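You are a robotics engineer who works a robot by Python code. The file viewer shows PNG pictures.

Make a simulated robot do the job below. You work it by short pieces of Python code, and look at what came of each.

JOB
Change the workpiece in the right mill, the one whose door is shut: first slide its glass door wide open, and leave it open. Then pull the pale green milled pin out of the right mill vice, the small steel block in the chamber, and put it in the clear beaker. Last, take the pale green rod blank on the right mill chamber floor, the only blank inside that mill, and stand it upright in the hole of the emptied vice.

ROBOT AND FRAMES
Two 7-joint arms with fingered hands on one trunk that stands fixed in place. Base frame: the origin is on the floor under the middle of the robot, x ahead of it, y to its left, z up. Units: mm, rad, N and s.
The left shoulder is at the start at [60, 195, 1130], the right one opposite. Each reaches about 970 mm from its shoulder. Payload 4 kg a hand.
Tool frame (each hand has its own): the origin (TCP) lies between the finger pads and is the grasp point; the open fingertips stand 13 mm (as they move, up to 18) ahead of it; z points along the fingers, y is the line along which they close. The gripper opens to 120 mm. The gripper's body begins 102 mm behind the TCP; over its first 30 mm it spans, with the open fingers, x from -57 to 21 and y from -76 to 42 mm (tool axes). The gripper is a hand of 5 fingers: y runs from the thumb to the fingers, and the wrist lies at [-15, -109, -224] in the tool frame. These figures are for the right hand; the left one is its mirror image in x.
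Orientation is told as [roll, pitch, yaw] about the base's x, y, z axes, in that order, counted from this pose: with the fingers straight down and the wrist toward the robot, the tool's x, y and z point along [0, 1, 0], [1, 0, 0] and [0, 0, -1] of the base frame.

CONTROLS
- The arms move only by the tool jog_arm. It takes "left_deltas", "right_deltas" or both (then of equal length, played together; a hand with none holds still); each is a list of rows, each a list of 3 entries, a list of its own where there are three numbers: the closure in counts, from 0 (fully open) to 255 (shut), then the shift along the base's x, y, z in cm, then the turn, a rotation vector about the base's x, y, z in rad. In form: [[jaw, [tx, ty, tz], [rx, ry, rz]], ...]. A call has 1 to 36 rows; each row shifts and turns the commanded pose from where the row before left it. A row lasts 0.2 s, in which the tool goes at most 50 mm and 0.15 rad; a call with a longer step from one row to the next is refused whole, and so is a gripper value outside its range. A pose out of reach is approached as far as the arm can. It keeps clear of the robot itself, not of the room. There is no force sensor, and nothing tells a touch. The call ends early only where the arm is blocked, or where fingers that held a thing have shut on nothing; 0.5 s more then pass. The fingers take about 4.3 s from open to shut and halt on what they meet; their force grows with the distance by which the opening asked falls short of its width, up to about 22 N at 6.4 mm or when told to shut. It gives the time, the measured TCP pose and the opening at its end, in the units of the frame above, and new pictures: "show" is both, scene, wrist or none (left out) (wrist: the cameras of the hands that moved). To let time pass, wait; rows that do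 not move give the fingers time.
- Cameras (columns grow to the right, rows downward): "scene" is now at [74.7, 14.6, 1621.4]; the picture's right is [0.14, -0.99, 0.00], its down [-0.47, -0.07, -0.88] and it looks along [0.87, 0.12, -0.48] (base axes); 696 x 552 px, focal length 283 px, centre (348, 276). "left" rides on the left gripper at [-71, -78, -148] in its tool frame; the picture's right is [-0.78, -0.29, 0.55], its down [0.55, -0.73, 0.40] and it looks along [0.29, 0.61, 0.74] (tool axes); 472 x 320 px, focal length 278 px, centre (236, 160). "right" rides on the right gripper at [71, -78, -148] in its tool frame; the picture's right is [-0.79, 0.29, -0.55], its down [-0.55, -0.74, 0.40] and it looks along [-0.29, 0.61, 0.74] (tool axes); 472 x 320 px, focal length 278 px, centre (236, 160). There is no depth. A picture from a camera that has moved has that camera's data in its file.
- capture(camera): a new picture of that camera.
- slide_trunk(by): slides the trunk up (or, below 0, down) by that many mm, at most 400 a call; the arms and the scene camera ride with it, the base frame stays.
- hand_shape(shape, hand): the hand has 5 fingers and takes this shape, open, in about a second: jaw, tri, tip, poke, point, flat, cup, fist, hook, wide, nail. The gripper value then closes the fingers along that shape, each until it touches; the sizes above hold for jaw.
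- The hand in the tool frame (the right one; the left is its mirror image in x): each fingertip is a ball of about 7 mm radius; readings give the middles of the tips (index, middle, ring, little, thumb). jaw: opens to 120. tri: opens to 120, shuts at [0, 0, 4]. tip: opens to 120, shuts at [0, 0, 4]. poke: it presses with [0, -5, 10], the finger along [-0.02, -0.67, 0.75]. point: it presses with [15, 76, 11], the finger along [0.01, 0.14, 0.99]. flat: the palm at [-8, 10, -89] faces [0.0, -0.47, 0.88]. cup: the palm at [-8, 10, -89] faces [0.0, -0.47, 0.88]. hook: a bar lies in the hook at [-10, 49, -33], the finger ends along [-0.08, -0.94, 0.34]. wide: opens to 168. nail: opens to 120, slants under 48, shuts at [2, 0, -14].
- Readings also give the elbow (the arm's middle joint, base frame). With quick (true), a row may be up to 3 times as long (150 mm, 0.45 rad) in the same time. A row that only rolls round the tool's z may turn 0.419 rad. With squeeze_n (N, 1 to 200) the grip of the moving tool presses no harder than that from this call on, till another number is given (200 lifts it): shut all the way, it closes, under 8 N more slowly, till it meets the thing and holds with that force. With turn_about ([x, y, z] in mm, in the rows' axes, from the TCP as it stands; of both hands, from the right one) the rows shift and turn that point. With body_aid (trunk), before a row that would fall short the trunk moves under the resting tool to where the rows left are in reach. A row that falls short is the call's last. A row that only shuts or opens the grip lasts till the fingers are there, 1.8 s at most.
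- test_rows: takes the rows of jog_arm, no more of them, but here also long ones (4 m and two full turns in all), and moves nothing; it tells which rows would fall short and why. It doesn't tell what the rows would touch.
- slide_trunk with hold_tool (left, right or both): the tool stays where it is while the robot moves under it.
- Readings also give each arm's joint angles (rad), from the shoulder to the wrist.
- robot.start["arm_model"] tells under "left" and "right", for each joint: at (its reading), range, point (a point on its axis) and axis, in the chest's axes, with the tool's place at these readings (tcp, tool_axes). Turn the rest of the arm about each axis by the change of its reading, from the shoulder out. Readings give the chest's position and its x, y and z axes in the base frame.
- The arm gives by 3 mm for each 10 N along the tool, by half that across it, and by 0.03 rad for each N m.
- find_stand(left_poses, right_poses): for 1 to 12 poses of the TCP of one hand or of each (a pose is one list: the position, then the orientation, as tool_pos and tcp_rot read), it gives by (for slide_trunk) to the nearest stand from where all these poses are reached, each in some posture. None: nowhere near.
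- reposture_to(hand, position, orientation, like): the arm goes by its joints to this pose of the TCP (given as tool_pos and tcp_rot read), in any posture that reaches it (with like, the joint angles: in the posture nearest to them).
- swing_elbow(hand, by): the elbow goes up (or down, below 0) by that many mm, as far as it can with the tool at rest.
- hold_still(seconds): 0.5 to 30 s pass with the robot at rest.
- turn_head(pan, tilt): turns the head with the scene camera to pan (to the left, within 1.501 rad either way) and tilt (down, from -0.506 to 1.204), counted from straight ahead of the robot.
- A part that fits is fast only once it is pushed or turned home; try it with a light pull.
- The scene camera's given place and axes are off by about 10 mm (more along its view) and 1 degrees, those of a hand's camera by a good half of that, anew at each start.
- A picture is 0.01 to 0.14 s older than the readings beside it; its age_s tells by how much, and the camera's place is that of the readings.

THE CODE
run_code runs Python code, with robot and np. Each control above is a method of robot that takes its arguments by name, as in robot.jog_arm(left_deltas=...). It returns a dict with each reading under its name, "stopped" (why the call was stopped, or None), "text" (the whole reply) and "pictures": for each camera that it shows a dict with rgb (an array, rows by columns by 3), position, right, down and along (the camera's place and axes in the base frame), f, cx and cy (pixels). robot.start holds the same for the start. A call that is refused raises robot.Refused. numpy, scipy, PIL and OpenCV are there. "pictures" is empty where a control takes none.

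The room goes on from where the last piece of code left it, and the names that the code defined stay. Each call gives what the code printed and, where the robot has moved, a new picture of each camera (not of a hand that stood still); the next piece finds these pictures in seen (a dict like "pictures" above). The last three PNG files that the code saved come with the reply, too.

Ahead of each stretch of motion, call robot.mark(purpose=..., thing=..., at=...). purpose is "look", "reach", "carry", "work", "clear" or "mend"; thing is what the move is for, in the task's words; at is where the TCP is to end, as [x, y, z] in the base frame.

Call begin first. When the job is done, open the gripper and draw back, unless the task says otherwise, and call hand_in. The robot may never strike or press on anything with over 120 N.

Request:
begin()

```text
The code runs in /workdir/runs/start0.
t: 0.0
left_tool_pos: [367.1, 191.0, 1579.1]
left_tcp_rot: [-0.002, 0.001, 0.0]
left_finger_gap: 119.8
left_shape: jaw
left_fingertips: [[-6.4, 67.0, 4.9], [11.3, 67.0, 5.4], [27.4, 68.2, -0.4], [43.1, 68.3, -18.2], [0.2, -67.6, 3.1]]
left_joint angles: [-0.689, 0.105, 0.382, 0.778, -0.864, 2.011, 0.461]
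left_elbow: [108.3, 261.0, 1475.5]
right_tool_pos: [390.4, -139.0, 1581.2]
right_tcp_rot: [0.001, 0.002, -0.001]
right_finger_gap: 119.5
right_shape: jaw
right_fingertips: [[6.6, 67.3, 5.5], [-10.3, 66.6, 5.1], [-28.5, 68.3, -0.2], [-43.0, 69.2, -18.2], [0.0, -66.0, 1.9]]
right_joint angles: [-0.984, 0.246, 0.052, 0.646, -0.82, 1.993, 0.466]
right_elbow: [125.7, -212.0, 1477.7]
trunk travel left (down, up): [-552.0, 38.0]
chest position: [1.6, 0.2, 1128.8]
chest axes: [[1.0, -0.0002, -0.0008], [0.0002, 1.0, -0.0002], [0.0008, 0.0002, 1.0]]
head pan, tilt: [0.138, 0.497]
at 0 s; pictures: scene, right, left
```

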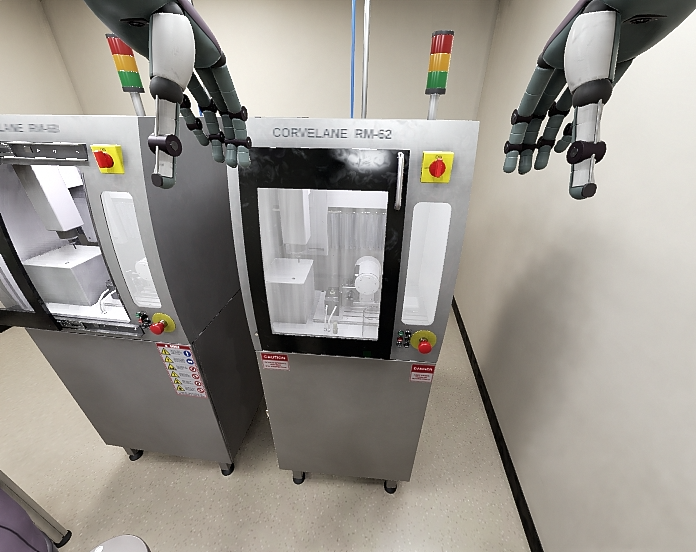

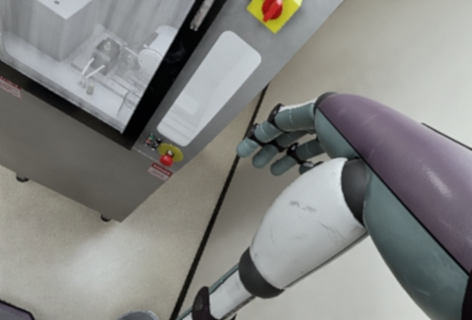

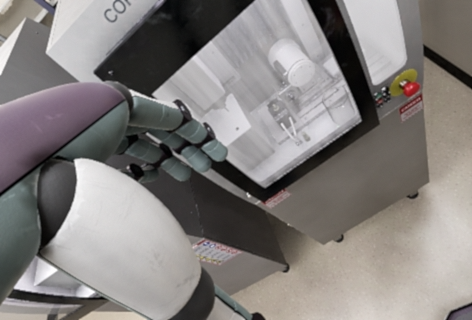

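```python
from PIL import Image
import json, os
print(os.getcwd())
s=robot.start
print(s.keys())
print(s['arm_model'])
for k,p in s['pictures'].items():
    print(k,{a:b for a,b in p.items() if a!='rgb'})
def zoom(p,box,scale,name):
    im=Image.fromarray(p['rgb'] if isinstance(p,dict) else p).crop(box)
    im=im.resize((int(im.width*scale),int(im.height*scale)),Image.BICUBIC)
    im.save(name)
P0=s['pictures']
zoom(P0['scene'],(220,110,490,390),4,'a.png')
zoom(P0['left'],(100,0,472,260),3.5,'b.png')
zoom(P0['right'],(0,0,320,240),3.5,'c.png')
```

```text
/workdir/runs/start0
dict_keys(['stopped', 'text', 't', 'left_tool_pos', 'left_tcp_rot', 'left_finger_gap', 'left_shape', 'left_fingertips', 'left_joint angles', 'left_elbow', 'right_tool_pos', 'right_tcp_rot', 'right_finger_gap', 'right_shape', 'right_fingertips', 'right_joint angles', 'right_elbow', 'trunk travel left (down, up)', 'chest position', 'chest axes', 'head pan, tilt', 'pictures', 'arm_model'])
{'left': {'at': [-0.68923, 0.10524, 0.38188, 0.77789, -0.86394, 2.00992, 0.46042], 'range': [[-2.25147, 2.25147], [-1.46608, 2.05949], [-2.56563, 2.56563], [0.03491, 2.56563], [-2.86234, 2.86234], [-2.00713, 2.00713], [-3.00197, 3.00197]], 'point': [[59.2, 137.5, -155.8], [59.1, 194.4, 0.4], [67.6, 223.8, 101.5], [105.3, 260.2, 345.4], [138.9, 245.0, 458.9], [255.8, 206.5, 675.5], [298.0, 206.4, 619.6]], 'axis': [[-0.0007, 0.3427, 0.9395], [0.6362, 0.725, -0.264], [-0.0803, -0.2781, -0.9572], [0.8763, 0.438, -0.2008], [-0.3906, 0.4018, -0.8283], [0.3547, 0.8959, 0.2674], [-0.6029, 0.0005, 0.7979]], 'slides': [False, False, False, False, False, False, False], 'tcp': [364.7, 191.3, 451.9], 'tool_axes': [[0.0002, 1.0, -0.0005], [1.0, -0.0002, 0.0013], [0.0013, -0.0005, -1.0]]}, 'right': {'at': [-0.98454, 0.24609, 0.05201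, 0.64612, -0.81943, 1.99369, 0.466], 'range': [[-2.25147, 2.25147], [-1.46608, 2.05949], [-2.56563, 2.56563], [0.03491, 2.56563], [-2.86234, 2.86234], [-2.00713, 2.00713], [-3.00197, 3.00197]], 'point': [[59.2, -137.8, -155.8], [59.1, -194.8, 0.3], [73.3, -209.9, 104.0], [124.8, -212.2, 348.0], [158.7, -195.2, 461.1], [279.1, -154.8, 675.5], [321.2, -154.8, 619.6]], 'axis': [[0.0007, 0.3431, -0.9393], [-0.8332, 0.5196, 0.1891], [0.1339, -0.1422, 0.9808], [-0.86, 0.4752, 0.1863], [0.4035, 0.4093, 0.8184], [-0.3586, 0.8936, -0.2701], [0.6021, 0.0003, -0.7985]], 'slides': [False, False, False, False, False, False, False], 'tcp': [387.7, -139.7, 451.8], 'tool_axes': [[0.0002, 1.0, 0.0005], [1.0, -0.0002, 0.0003], [0.0003, 0.0005, -1.0]]}}
scene {'position': array([  74.7,   14.6, 1621.4]), 'right': array([ 1.378e-01, -9.905e-01,  1.000e-04]), 'down': array([-0.4734, -0.0659, -0.8784]), 'along': array([ 0.87  ,  0.121 , -0.4779]), 'f': 283.4, 'cx': 348.0, 'cy': 276.0, 'age_s': 0.113}
right {'position': array([ 312.6,  -68.8, 1727.8]), 'right': array([ 0.2905, -0.7851,  0.5469]), 'down': array([-0.7357, -0.5488, -0.397 ]), 'along': array([ 0.6119, -0.287 , -0.7371]), 'f': 277.8, 'cx': 236.0, 'cy': 160.0, 'age_s': 0.118}
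left {'position': array([ 291.4,  121.1, 1728.8]), 'right': array([-0.2915, -0.786 , -0.5453]), 'down': array([-0.7348,  0.5488, -0.3984]), 'along': array([ 0.6124,  0.2845, -0.7376]), 'f': 277.8, 'cx': 236.0, 'cy': 160.0, 'age_s': 0.119}
at 0 s; pictures: a.png, b.png, c.png
```

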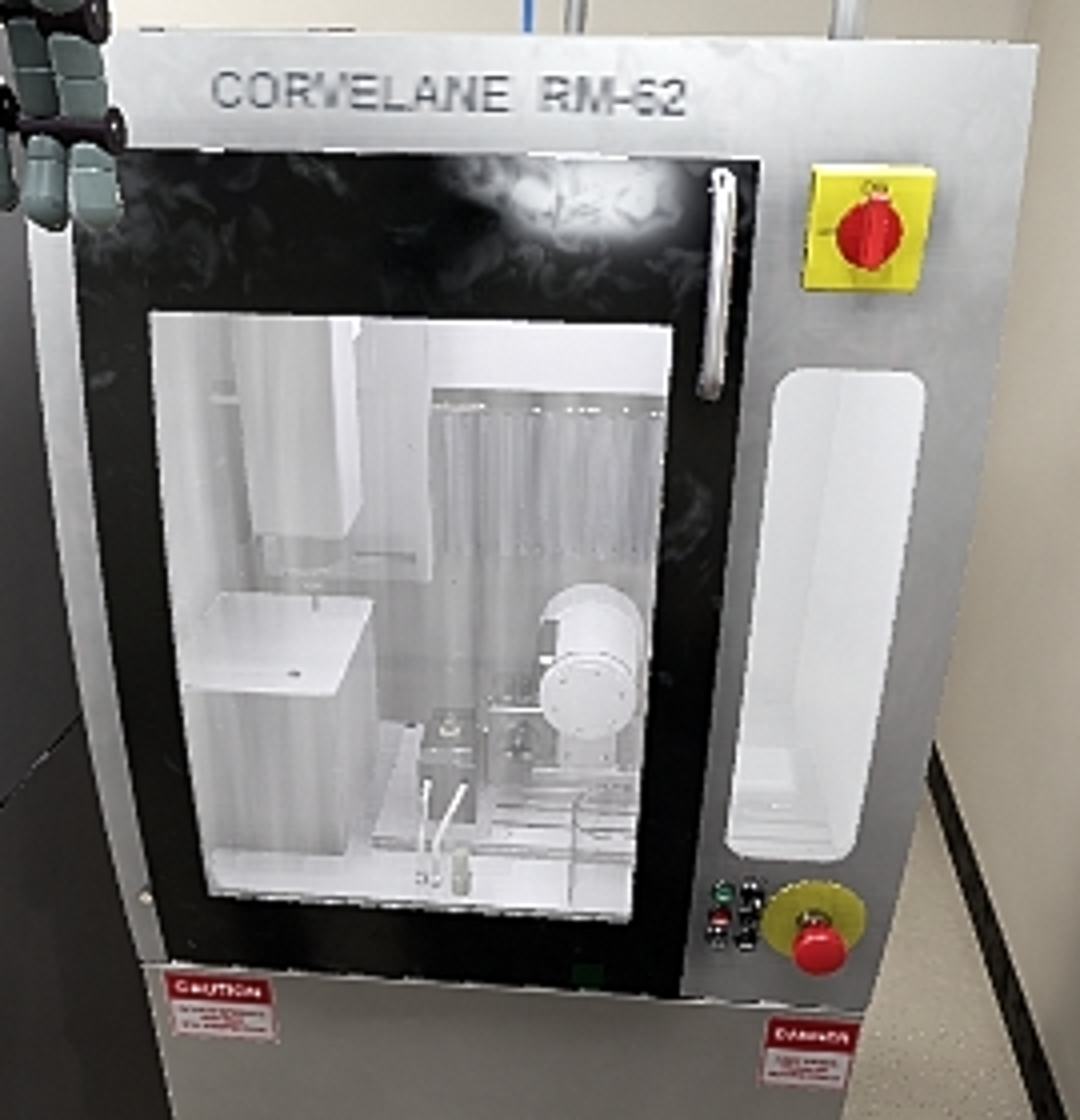

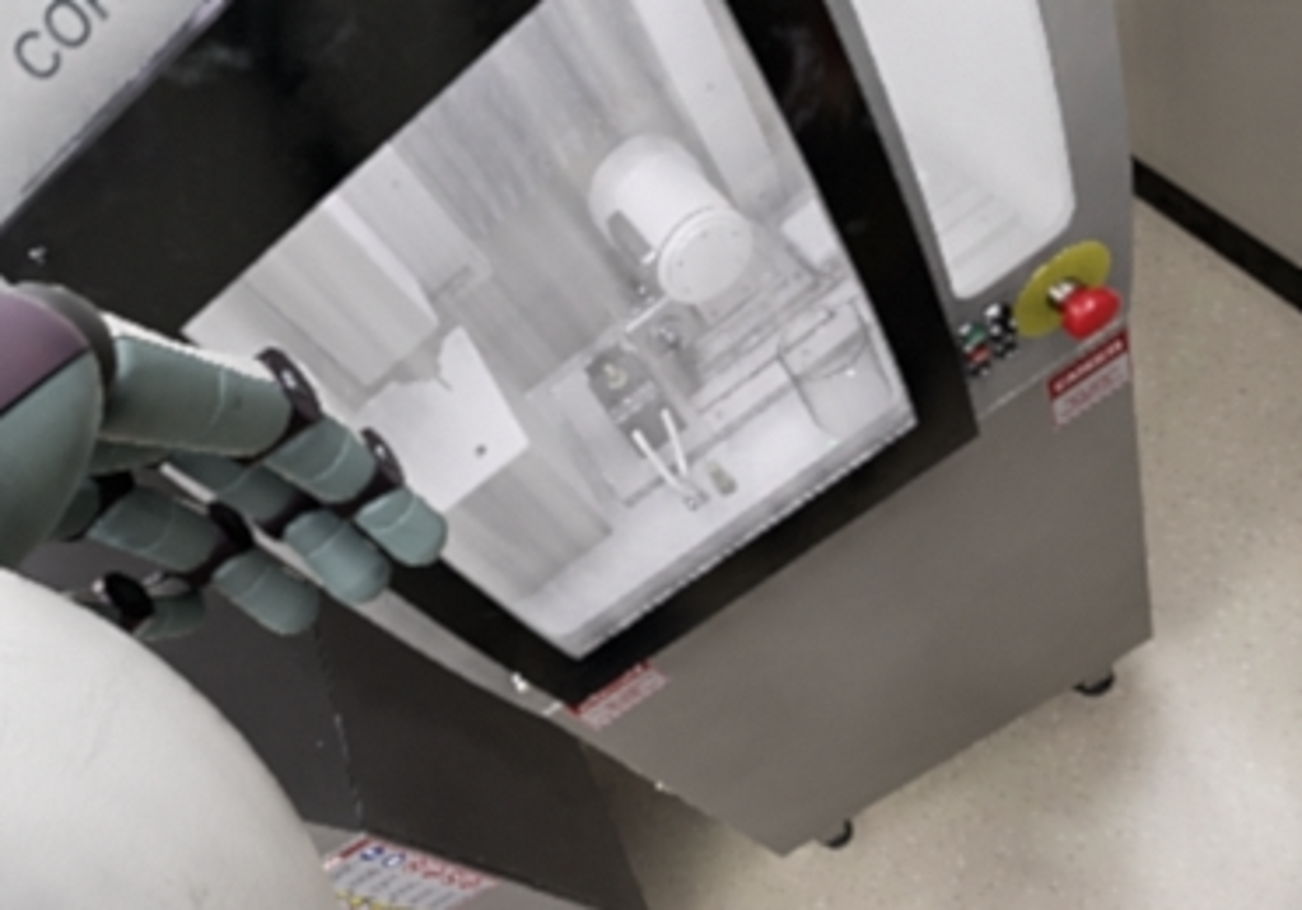

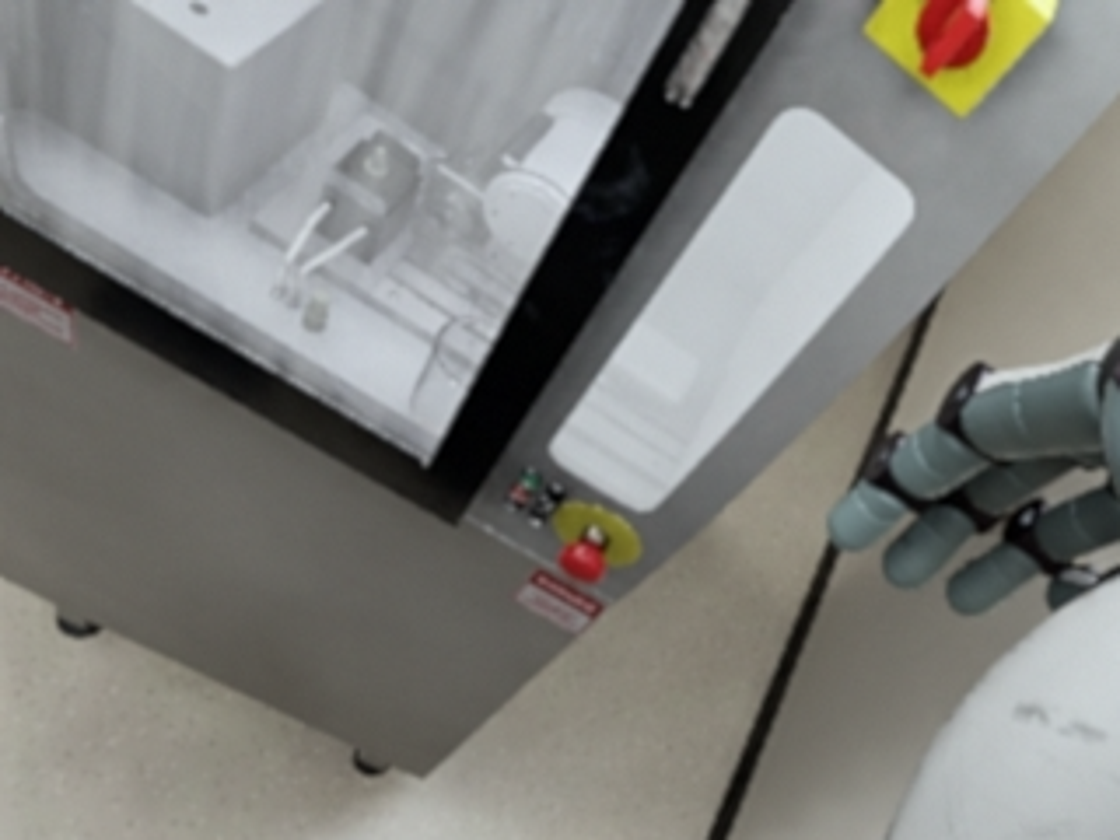

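```python
def ray(p,u,v):
    d=np.array(p['along'])+np.array(p['right'])*(u-p['cx'])/p['f']+np.array(p['down'])*(v-p['cy'])/p['f']
    return np.array(p['position'],float),d/np.linalg.norm(d)
def proj(p,X):
    d=np.array(X,float)-p['position']; z=d@p['along']
    return np.array([p['cx']+p['f']*(d@p['right'])/z,p['cy']+p['f']*(d@p['down'])/z])
def tri(obs):
    A=np.zeros((3,3));b=np.zeros(3)
    for p,u,v in obs:
        o,d=ray(p,u,v);M=np.eye(3)-np.outer(d,d);A+=M;b+=M@o
    X=np.linalg.solve(A,b)
    return X,[np.round(proj(p,X)-[u,v],1).tolist() for p,u,v in obs]
def hit(p,u,v,ax,val):
    o,d=ray(p,u,v);return o+d*(val-o[ax])/d[ax]
np.set_printoptions(precision=3,suppress=True)
S=lambda x,y:(P0['scene'],220+x/4,110+y/4)
L=lambda x,y:(P0['left'],100+x/3.5,y/3.5)
R=lambda x,y:(P0['right'],x/3.5,y/3.5)
pts0={'estop':[S(820,947),L(1090,312),R(583,562)],
'doorBR':[S(682,997),L(977,436),R(458,526)],
'winBR':[S(632,922),L(917,422),R(428,467)],
'winBL':[S(211,896),L(577,660)],
'doorBL':[S(167,965),L(565,708)],
'winTL':[S(150,312),L(183,330)],
'handleB':[S(710,398),R(680,102)],
'pin':[S(450,722),L(612,370),R(378,150)],
'blankB':[S(461,890),L(727,487),R(314,325)],
'swBR':[S(917,292),R(962,116)],
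'swBL':[S(803,290),R(864,32)],
'boxhole':[S(294,674),L(481,451),R(200,8)],
'boxcorner':[S(335,694),L(528,443),R(232,66)],
'dangerTL':[S(767,1016),L(1047,378),R(537,570)],
'dangerBR':[S(845,1090),L(1130,380),R(580,634)],
'rotary':[S(588,697),L(706,257)],
}
for k,o in pts0.items():
    X,e=tri(o);print(k,X.round(0),e)
zoom(P0['scene'],(0,100,260,400),4,'a.png')
zoom(P0['scene'],(305,270,395,350),12,'b.png')
zoom(P0['scene'],(375,140,425,220),12,'c.png')
```

```text
estop [ 736. -132. 1033.] [[2.8, 1.3], [-0.8, -2.5], [-3.6, -1.0]]
doorBR [742. -34. 962.] [[2.2, 1.7], [-0.7, -3.2], [-4.0, -0.8]]
winBR [ 728.    7. 1045.] [[2.8, 1.9], [-0.1, -2.3], [-4.1, -2.3]]
winBL [ 690.  325. 1072.] [[-0.2, 0.0], [0.1, -0.1]]
doorBL [713. 384. 975.] [[-0.3, 0.0], [0.2, -0.2]]
winTL [ 742.  326. 1481.] [[1.1, -0.1], [-0.7, 1.2]]
handleB [ 735.  -19. 1440.] [[3.9, 1.5], [-3.6, -5.4]]
pin [ 924.  180. 1086.] [[2.5, 1.4], [-1.0, -1.7], [-3.9, -1.7]]
blankB [824. 154. 978.] [[2.7, 1.9], [-0.4, -2.4], [-4.8, -2.4]]
swBR [ 803. -135. 1492.] [[2.7, 0.6], [-2.1, -3.1]]
swBL [ 806.  -70. 1489.] [[3.3, 1.1], [-2.7, -4.6]]
boxhole [ 879.  302. 1148.] [[3.0, 2.4], [-0.4, -2.1], [-6.1, -4.6]]
boxcorner [ 855.  262. 1145.] [[2.7, 2.3], [-0.1, -2.2], [-5.6, -4.4]]
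dangerTL [ 771. -110.  923.] [[3.4, 1.3], [-0.8, -1.6], [-3.5, -1.5]]
dangerBR [ 781. -184.  836.] [[2.9, 1.6], [-0.9, -3.2], [-4.0, -0.6]]
rotary [ 904.   64. 1139.] [[0.2, -0.1], [-0.1, 0.3]]
at 0 s; pictures: a.png, b.png, c.png
```

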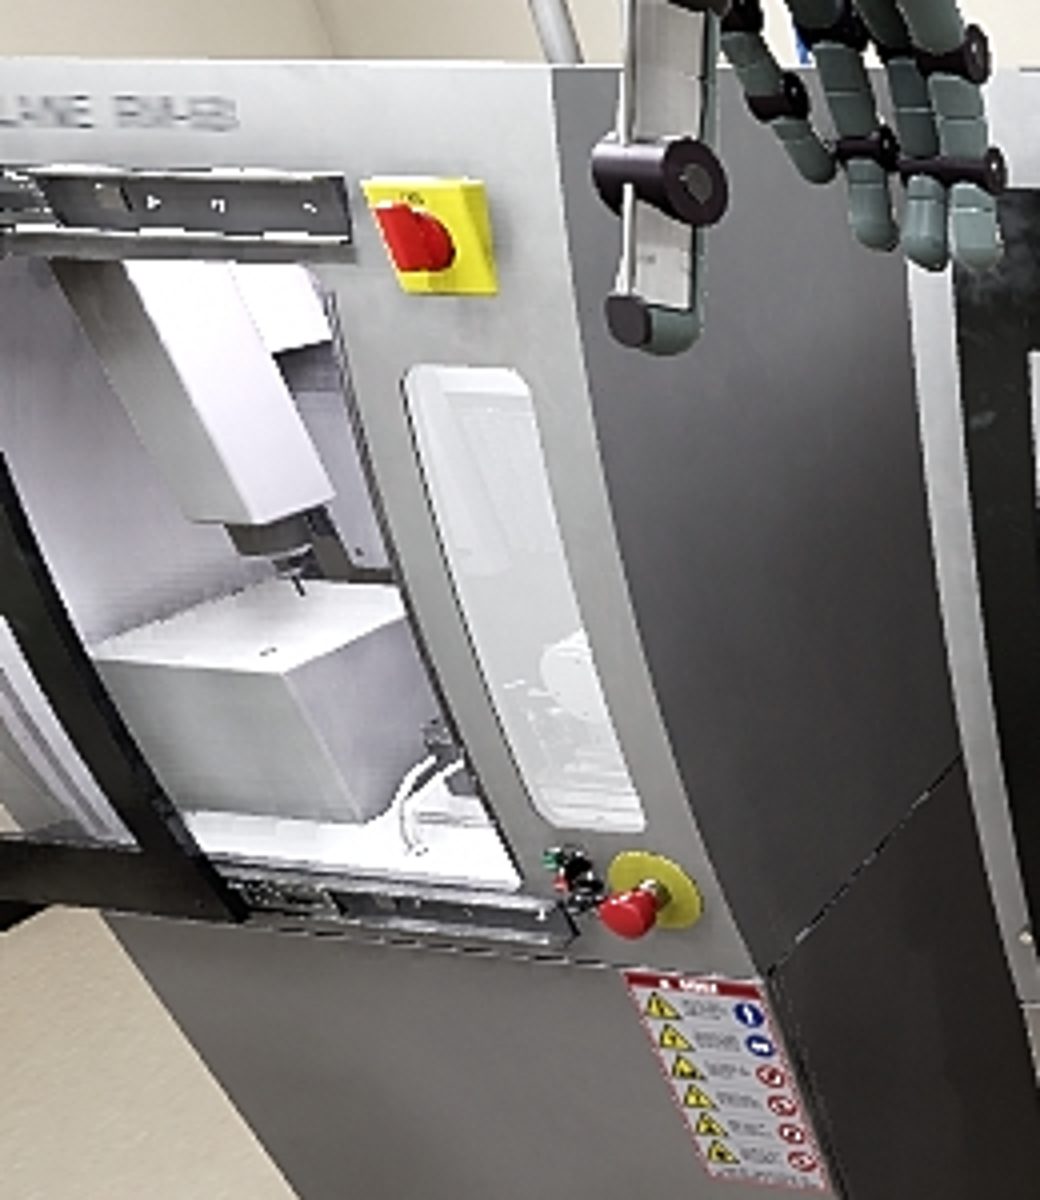

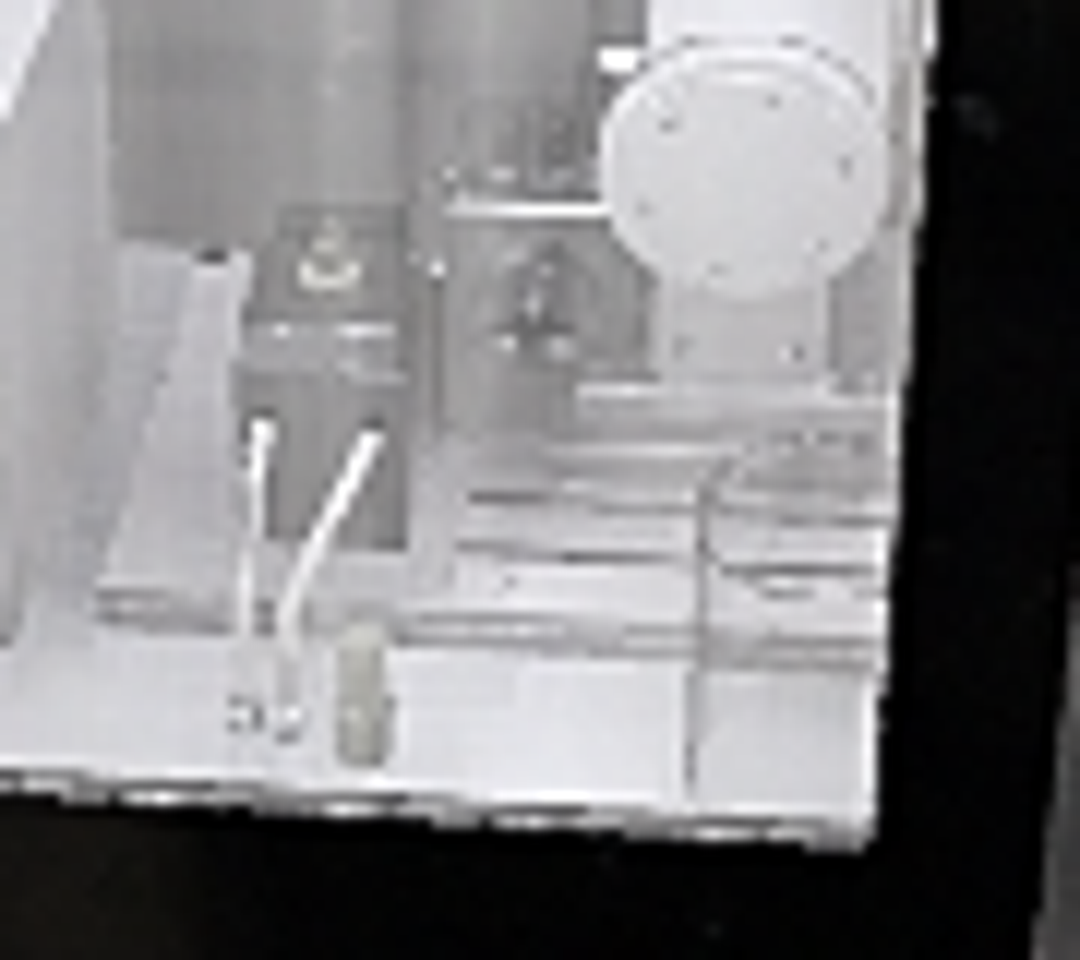

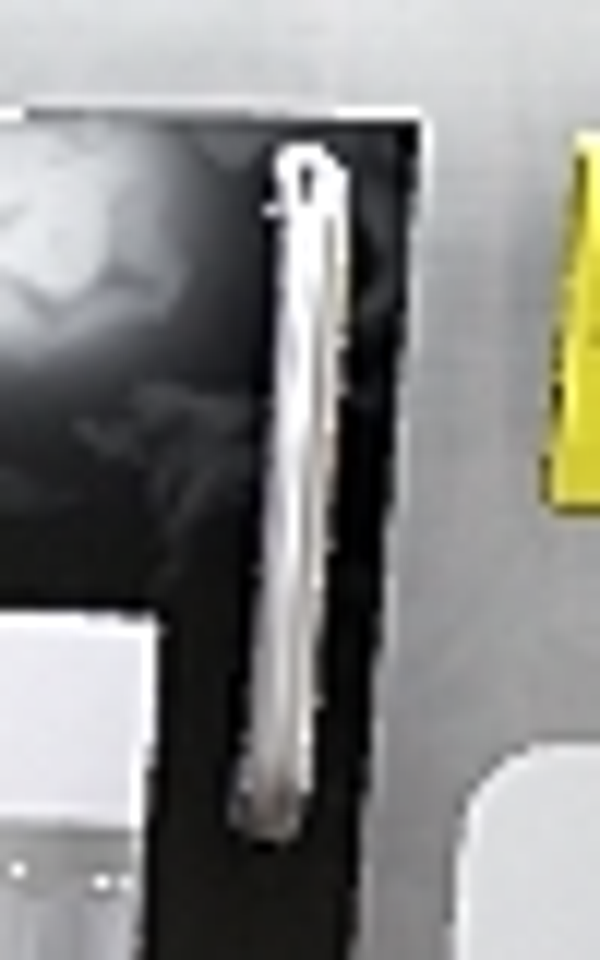

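```python
from scipy.spatial.transform import Rotation as Rot
from PIL import ImageDraw
R0=np.array([[0,1,0],[1,0,0],[0,0,-1.]]).T
def rpy2R(r): return Rot.from_euler('xyz',r).as_matrix()@R0
def R2rpy(Rm): return Rot.from_matrix(Rm@R0.T).as_euler('xyz')
def pose(st,h): return np.array(st[h+'_tool_pos'],float),rpy2R(st[h+'_tcp_rot'])
def tips(st,h):
    t,Rm=pose(st,h);return [t+Rm@np.array(x) for x in st[h+'_fingertips']]
def avgcap(cam,n=8):
    ps=[robot.capture(camera=cam)['pictures'][cam] for i in range(n)]
    p=dict(ps[0]);p['rgb']=np.mean([q['rgb'].astype(float) for q in ps],0).round().astype(np.uint8)
    print(cam,'diff',np.abs(ps[0]['rgb'].astype(float)-ps[1]['rgb']).mean(),ps[0]['position'],ps[1]['position'])
    return p
def zoomo(p,box,scale,name,pts=(),grid=10,rad=None,gain=None):
    a=p['rgb']
    im=Image.fromarray(a).crop(box)
    if gain is not None:
        b=np.array(im).astype(float);b=np.clip((b-gain[0])/(gain[1]-gain[0])*255,0,255);im=Image.fromarray(b.astype(np.uint8))
    im=im.resize((int(im.width*scale),int(im.height*scale)),Image.BICUBIC)
    d=ImageDraw.Draw(im)
    for X in pts:
        u,v=proj(p,X);x,y=(u-box[0])*scale,(v-box[1])*scale
        r=2 if rad is None else rad*p['f']/((np.array(X)-p['position'])@p['along'])*scale
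        if r>0:d.ellipse([x-r,y-r,x+r,y+r],outline=(255,0,0))
    if name: im.save(name)
    return im
A0={c:avgcap(c) for c in ['scene','left','right']}
T=tips(s,'left')+tips(s,'right')
i1=zoomo(A0['scene'],(130,100,270,210),5,None,T,rad=7);i2=zoomo(A0['scene'],(480,100,620,210),5,None,T,rad=7)
def hcat(ims,name):
    W=sum(i.width for i in ims);H=max(i.height for i in ims);o=Image.new('RGB',(W,H));x=0
    for i in ims:o.paste(i,(x,0));x+=i.width
    o.save(name)
hcat([i1,i2],'a.png')
hcat([zoomo(A0['left'],(110,80,250,200),5,None,T,rad=7),zoomo(A0['right'],(220,80,360,200),5,None,T,rad=7)],'b.png')
```

```text
scene diff 0.8387386168027098 [  74.7   14.6 1621.4] [  74.7   14.6 1621.4]
left diff 1.0260571151129942 [ 291.4  121.1 1728.8] [ 291.4  121.1 1728.8]
right diff 7.8354034251412426 [ 312.6  -68.8 1727.8] [ 312.6  -68.8 1727.8]
at 0 s; pictures: a.png, b.png
```

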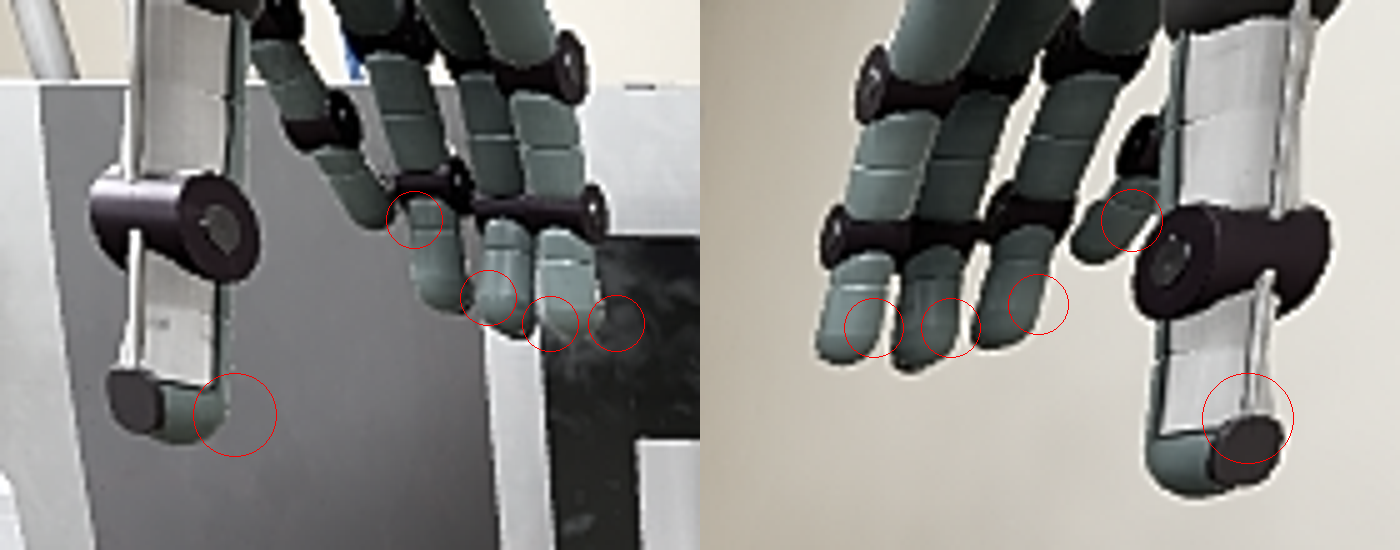

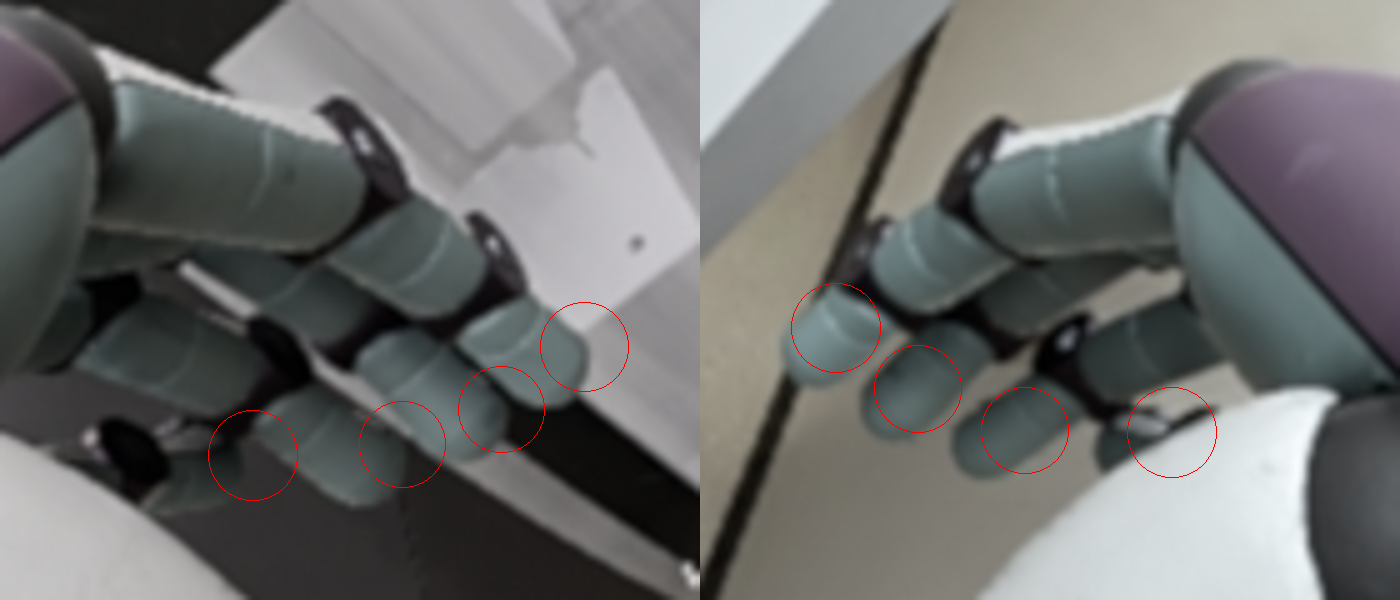

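```python
from scipy.optimize import least_squares
for c in P0: P0[c]['cam']=c; A0[c]['cam']=c
CAMS=['scene','left','right']
cal={c:np.zeros(6) for c in CAMS}
def corr(p,e=None):
    e=cal[p['cam']] if e is None else e
    M=np.array([p['right'],p['down'],p['along']]).T
    U,_,Vt=np.linalg.svd(M);M=U@Vt
    M2=M@Rot.from_rotvec(e[3:]).as_matrix()
    q=dict(p);q['position']=np.array(p['position'])+M@e[:3];q['right'],q['down'],q['along']=M2.T
    return q
known=[] # (pic,u,v,X,sig)
TL,TR=tips(s,'left'),tips(s,'right')
for X,(x,y) in zip(TL,[(570,312),(505,312),(440,283),(368,203),(185,403)]): known.append((P0['scene'],130+x/5,100+y/5,X,1.2))
for X,(x,y) in zip(TR,[(845,336),(922,344),(1002,320),(1100,236),(1192,452)]): known.append((P0['scene'],480+(x-700)/5,100+y/5,X,1.2))
for X,(x,y) in zip(TL,[(543,365),(462,420),(362,463)]): known.append((P0['left'],110+x/5,80+y/5,X,1.5))
for X,(x,y) in zip(TR,[(825,345),(902,398),(993,437)]): known.append((P0['right'],220+(x-700)/5,80+y/5,X,1.5))
LM={k:list(v) for k,v in pts0.items()}
def ba(verbose=True):
    global cal,XL
    names=[k for k in LM if len(LM[k])>1]
    x0=np.concatenate([cal[c] for c in CAMS]+[tri([(corr(p),u,v) for p,u,v in LM[k]])[0] for k in names])
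    def f(x):
        r=[]
        e={c:x[6*i:6*i+6] for i,c in enumerate(CAMS)}
        cache={}
        def C(p):
            if id(p) not in cache: cache[id(p)]=corr(p,e[p['cam']])
            return cache[id(p)]
        for c in CAMS:
            sg=np.array([7,7,10,.012,.012,.012])*(1 if c=='scene' else .55)
            r+=list(e[c]/sg)
        for p,u,v,X,sg in known: r+=list((proj(C(p),X)-[u,v])/sg)
        for j,k in enumerate(names):
            X=x[18+3*j:21+3*j]
            for p,u,v in LM[k]: r+=list((proj(C(p),X)-[u,v])/0.6)
        return np.array(r)
    o=least_squares(f,x0,loss='soft_l1',f_scale=1.5,x_scale=np.r_[[1,1,1,.002,.002,.002]*3,np.ones(3*len(names))])
    cal={c:o.x[6*i:6*i+6] for i,c in enumerate(CAMS)}
    XL={k:o.x[18+3*j:21+3*j] for j,k in enumerate(names)}
    sd=np.sqrt(np.diag(np.linalg.inv(o.jac.T@o.jac)))
    for c in CAMS: print(c,cal[c][:3].round(1),np.degrees(cal[c][3:]).round(2))
    if verbose:
        for j,k in enumerate(names): print(k,XL[k].round(1),sd[18+3*j:21+3*j].round(1),[np.round(proj(corr(p),XL[k])-[u,v],1).tolist() for p,u,v in LM[k]])
        print([np.round(proj(corr(p),X)-[u,v],1).tolist() for p,u,v,X,sg in known])
ba()
sc=corr(P0['scene'])
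for n,(u,v) in {'footL':(298,483),'footR':(390,493),'LfootR':(227,474),'LfootL':(134,459)}.items(): print(n,hit(sc,u,v,2,0))
```

```text
scene [ 6.2 -5.7  0.9] [-0.86  0.64 -0.64]
left [ 5.2 -0.5  3. ] [ 0.63  0.23 -0.66]
right [  1.3  -2.3 -12.2] [-0.18  0.13 -0.36]
estop [ 741.4 -143.8 1027.7] [11.2  3.8 13.9] [[-0.1, -0.1], [-0.0, 0.0], [0.1, 0.1]]
doorBR [746.5 -45.5 955.6] [12.   2.7 16.3] [[-0.7, 0.0], [-0.0, -0.5], [0.0, 0.5]]
winBR [ 731.    -2.6 1041.6] [10.6  2.1 13.2] [[-0.1, 0.1], [0.4, 0.2], [0.2, -0.6]]
winBL [ 716.8  321.6 1036.8] [11.4  6.5 14.1] [[-0.5, 0.1], [0.3, -0.4]]
doorBL [745.3 384.1 928.4] [13.9  8.9 18.7] [[-0.5, 0.1], [0.3, -0.4]]
winTL [ 767.7  327.  1466.3] [11.7  5.8  5. ] [[0.2, -0.0], [-0.1, 0.1]]
handleB [ 738.5  -23.2 1438.3] [8.  1.8 4.5] [[0.8, 0.3], [-0.3, -0.4]]
pin [ 923.4  170.7 1086.2] [17.   4.4 15.3] [[-0.1, -1.1], [-0.6, 0.4], [0.2, 1.3]]
blankB [828.  144.2 971.5] [14.4  3.7 16.9] [[0.0, 0.0], [0.0, 0.0], [-0.0, -0.1]]
swBR [ 820.9 -142.2 1487.8] [11.7  3.1  4.6] [[-0.3, -0.1], [0.2, 0.2]]
swBL [ 819.7  -75.2 1486. ] [11.1  2.2  4.5] [[0.2, 0.1], [-0.1, -0.1]]
boxhole [ 879.6  294.5 1144.2] [14.6  6.3 12.4] [[0.3, 0.1], [-0.2, -0.1], [-0.2, 0.1]]
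boxcorner [ 855.2  253.5 1142.7] [13.6  5.2 11.9] [[-0.1, 0.1], [0.1, -0.1], [-0.0, -0.1]]
dangerTL [ 777.9 -123.   914.9] [13.6  4.1 18.4] [[0.6, -0.2], [0.0, 1.1], [0.2, -0.5]]
dangerBR [ 791.8 -200.7  820.9] [15.5  6.3 22.9] [[0.1, 0.2], [-0.1, -0.5], [-0.4, 0.1]]
rotary [ 952.    49.1 1102.7] [18.5  2.9 15. ] [[0.2, -0.1], [-0.1, 0.1]]
[[1.2, -0.0], [0.8, -0.1], [1.2, 0.2], [0.5, 0.1], [-2.3, 1.5], [-1.1, 0.5], [-1.1, -0.8], [0.2, -0.4], [-0.6, -0.2], [0.9, -1.0], [0.6, -0.3], [-0.1, 1.2], [-0.2, -0.6], [-0.4, -0.7], [-0.4, 0.3], [1.7, 0.4]]
footL [779.196 334.326   0.   ]
footR [ 800.481 -129.413    0.   ]
LfootR [767.755 709.94    0.   ]
LfootL [ 766.626 1239.783   -0.   ]
at 0 s; pictures: none, as the robot has not moved
```

```python
robot.mark(purpose='look',thing='glass door',at=list(s['left_tool_pos']))
r=robot.turn_head(pan=0.6,tilt=0.4)
print(r['text'])
def cap(cam,n=6):
    ps=[robot.capture(camera=cam)['pictures'][cam] for i in range(n)]
    p=dict(ps[-1]);p['rgb']=np.mean([q['rgb'].astype(float) for q in ps],0).round().astype(np.uint8);p['cam']=cam
    return p
S1=cap('scene')
zoom(S1,(0,60,696,480),2,'a.png')
```

```text
t: 1.3
left_tool_pos: [367.3, 191.2, 1579.4]
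left_tcp_rot: [-0.002, 0.003, 0.0]
left_finger_gap: 119.8
left_shape: jaw
left_fingertips: [[-6.4, 67.0, 4.9], [11.3, 67.0, 5.4], [27.4, 68.2, -0.4], [43.1, 68.3, -18.2], [0.2, -67.6, 3.1]]
left_joint angles: [-0.689, 0.108, 0.382, 0.771, -0.866, 2.012, 0.457]
left_elbow: [108.3, 261.0, 1475.5]
right_tool_pos: [390.6, -138.7, 1581.7]
right_tcp_rot: [0.001, 0.002, -0.001]
right_finger_gap: 119.5
right_shape: jaw
right_fingertips: [[6.6, 67.3, 5.5], [-10.3, 66.6, 5.1], [-28.5, 68.3, -0.2], [-43.0, 69.2, -18.2], [0.0, -66.0, 1.9]]
right_joint angles: [-0.984, 0.253, 0.052, 0.635, -0.822, 1.998, 0.463]
right_elbow: [129.3, -208.7, 1476.4]
trunk travel left (down, up): [-552.0, 38.0]
chest position: [1.5, 0.2, 1128.8]
chest axes: [[1.0, 0.0, -0.0008], [0.0, 1.0, -0.0002], [0.0008, 0.0002, 1.0]]
head pan, tilt: [0.6, 0.4]
at 1 s; pictures: scene, a.png
```

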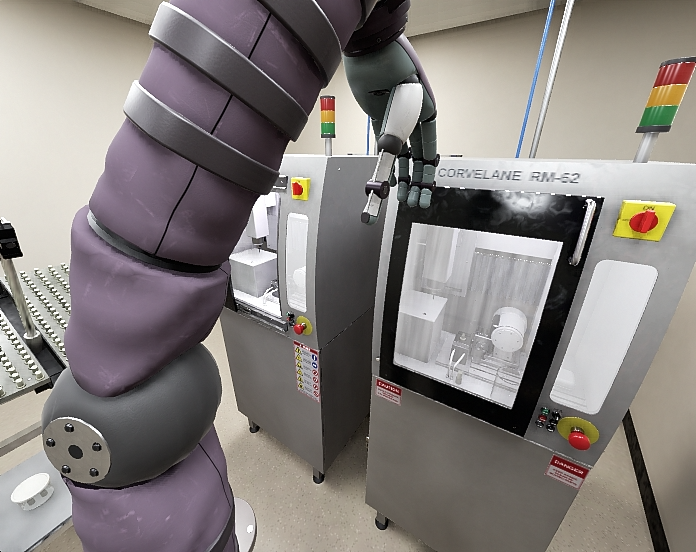

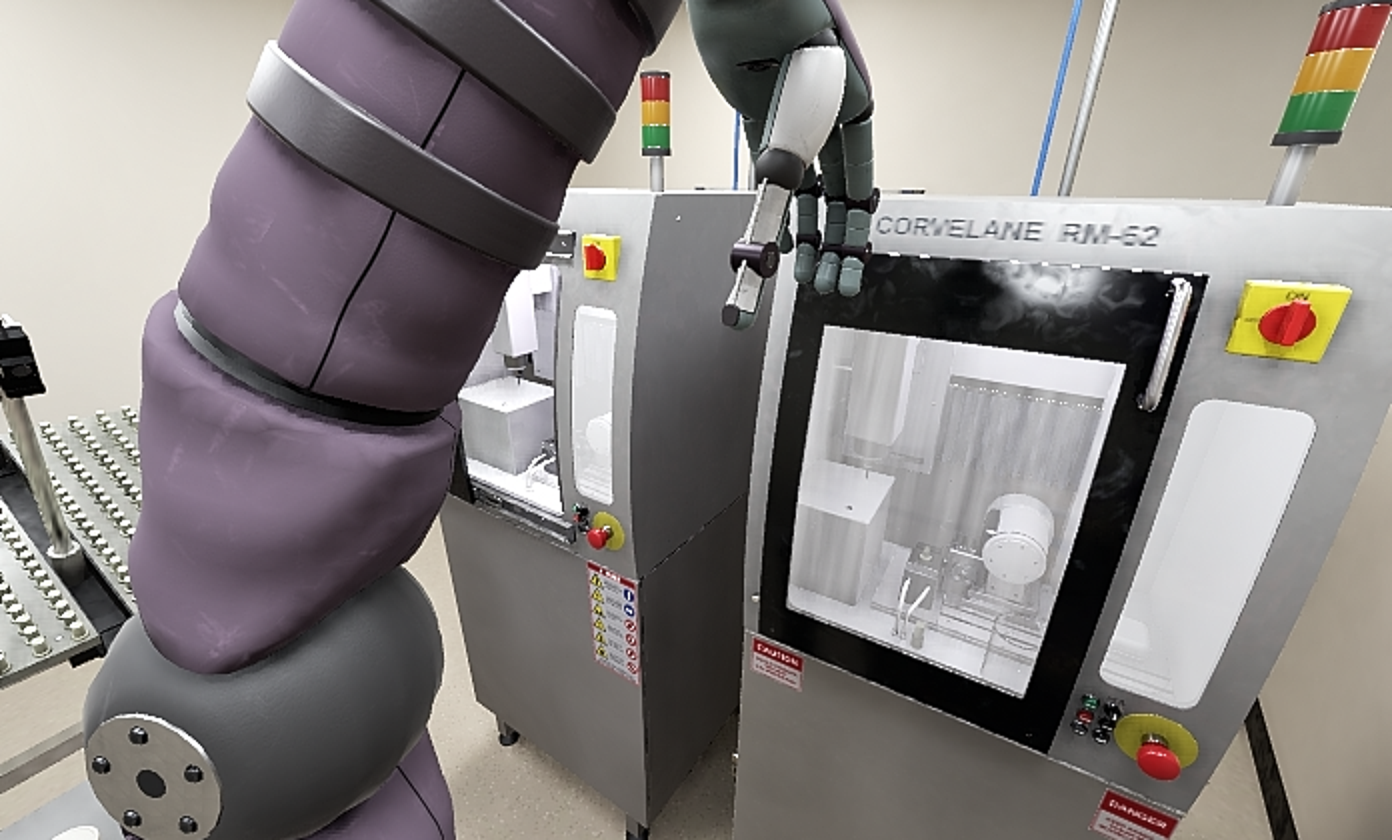

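```python
st=r
Z=lambda p,box,sc:(lambda x,y:(p,box[0]+x/sc,box[1]+y/sc))
zoom(S1,(370,180,690,500),4,'a.png')
AM=s['arm_model']
def fk(h,q,chest=None):
    m=AM[h];Rm=np.eye(3);t=np.zeros(3);P=[]
    for i in range(7):
        p=np.array(m['point'][i]);a=np.array(m['axis'][i]);a=a/np.linalg.norm(a)
        P.append(Rm@p+t)
        Ri=Rot.from_rotvec(a*(q[i]-m['at'][i])).as_matrix()
        t=t+Rm@(p-Ri@p);Rm=Rm@Ri
    c=np.array(st['chest position']) if chest is None else np.array(chest)
    return Rm@np.array(m['tcp'])+t+c,Rm@np.array(m['tool_axes']).T,np.array(P)+c
def ik(h,t,Rm,q0,chest=None):
    lo,hi=np.array(AM[h]['range']).T
    q0=np.clip(q0,lo+1e-3,hi-1e-3)
    def f(q):
        a,b,_=fk(h,q,chest);return np.r_[a-t,300*Rot.from_matrix(b@Rm.T).as_rotvec(),(q-q0)*1.0]
    o=least_squares(f,q0,bounds=(lo,hi));return o.x,np.linalg.norm(o.fun[:6])
def side(pitch,yaw,roll=0):
    # left hand: fingers forward (pitched down by pitch), fingers on the left, thumb right
    B=np.array([[0,0,-1],[0,1,0],[1,0,0.]]).T
    return Rot.from_euler('xyz',np.radians([roll,pitch,yaw])).as_matrix()@B
def rows_path(t0,Ra,way,jaw,step=40,astep=0.13):
    rows=[];t=np.array(t0,float);Rc=Ra
    for w in way:
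        t1,R1=np.array(w[0],float),w[1]; j=w[2] if len(w)>2 else jaw
        rv=Rot.from_matrix(R1@Rc.T).as_rotvec()
        sp=w[3] if len(w)>3 else step
        n=int(max(1,np.ceil(np.linalg.norm(t1-t)/sp),np.ceil(np.linalg.norm(rv)/astep)))
        for i in range(n): rows.append([int(j),((t1-t)/n/10).tolist(),(rv/n).tolist()])
        t,Rc=t1,R1
    return rows
t0,Ra=pose(st,'left')
print(fk('left',st['left_joint angles'])[0],t0)
for yaw in (0,-15):
  q=np.array(st['left_joint angles'])
  for t in ([640,-20,1500],[750,-23,1500],[750,170,1500],[750,370,1500]):
    q,e=ik('left',np.array(t),side(10,yaw),q);print(yaw,t,q,round(e,1),fk('left',q)[2][[3,5]].round())
rows=rows_path(t0,Ra,[([640,-20,1520],side(10,0)),([750,-23,1500],side(10,0)),([750,370,1500],side(10,0))],0,50,0.15)
print(len(rows));print(robot.test_rows(left_deltas=rows)['text'])
```

```text
[ 366.542  192.303 1581.161] [ 367.3  191.2 1579.4]
0 [640, -20, 1500] [-1.572  0.81  -1.17   1.42  -1.01   1.08   3.002] 0.1 [[  95.   25. 1438.]
 [ 417. -129. 1524.]]
0 [750, -23, 1500] [-1.135  0.979 -0.959  0.909 -0.925  1.099  2.835] 0.0 [[ 217.    9. 1387.]
 [ 527. -132. 1524.]]
0 [750, 170, 1500] [-1.257  0.712 -1.265  1.414 -1.106  0.699  2.969] 0.0 [[ 168.   81. 1447.]
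 [ 527.   61. 1524.]]
0 [750, 370, 1500] [-1.091  0.552 -1.432  1.483 -1.237  0.354  2.958] 0.0 [[ 181.  155. 1460.]
 [ 527.  261. 1524.]]
-15 [640, -20, 1500] [-1.737  0.728 -1.361  1.637 -1.066  0.715  3.002] 0.1 [[  57.   55. 1455.]
 [ 397.  -67. 1524.]]
-15 [750, -23, 1500] [-1.291  0.839 -1.104  1.238 -0.955  0.698  2.865] 0.0 [[ 168.   33. 1425.]
 [ 507.  -70. 1524.]]
-15 [750, 170, 1500] [-1.346  0.686 -1.459  1.542 -1.042  0.298  2.874] 0.0 [[ 147.   88. 1456.]
 [ 507.  123. 1524.]]
-15 [750, 370, 1500] [-1.069  0.441 -1.425  1.505 -1.141  0.072  2.719] 0.0 [[ 168.  192. 1467.]
 [ 507.  323. 1524.]]
25
left hand would fall short: row 14, 15, 16, 17 (row 14: the arm would meet the other arm; short by 9.0 mm and 0.052 rad; another posture of the arm reaches the last pose; with body_aid the robot looks for a place from which the rows are in reach)
left fingertips at the last pose, as now bent (base frame): [[755.0, 437.0, 1507.0], [752.0, 437.0, 1490.0], [744.0, 438.0, 1474.0], [724.0, 439.0, 1463.0], [751.0, 303.0, 1502.0]]
at 1 s; pictures: scene, a.png
```

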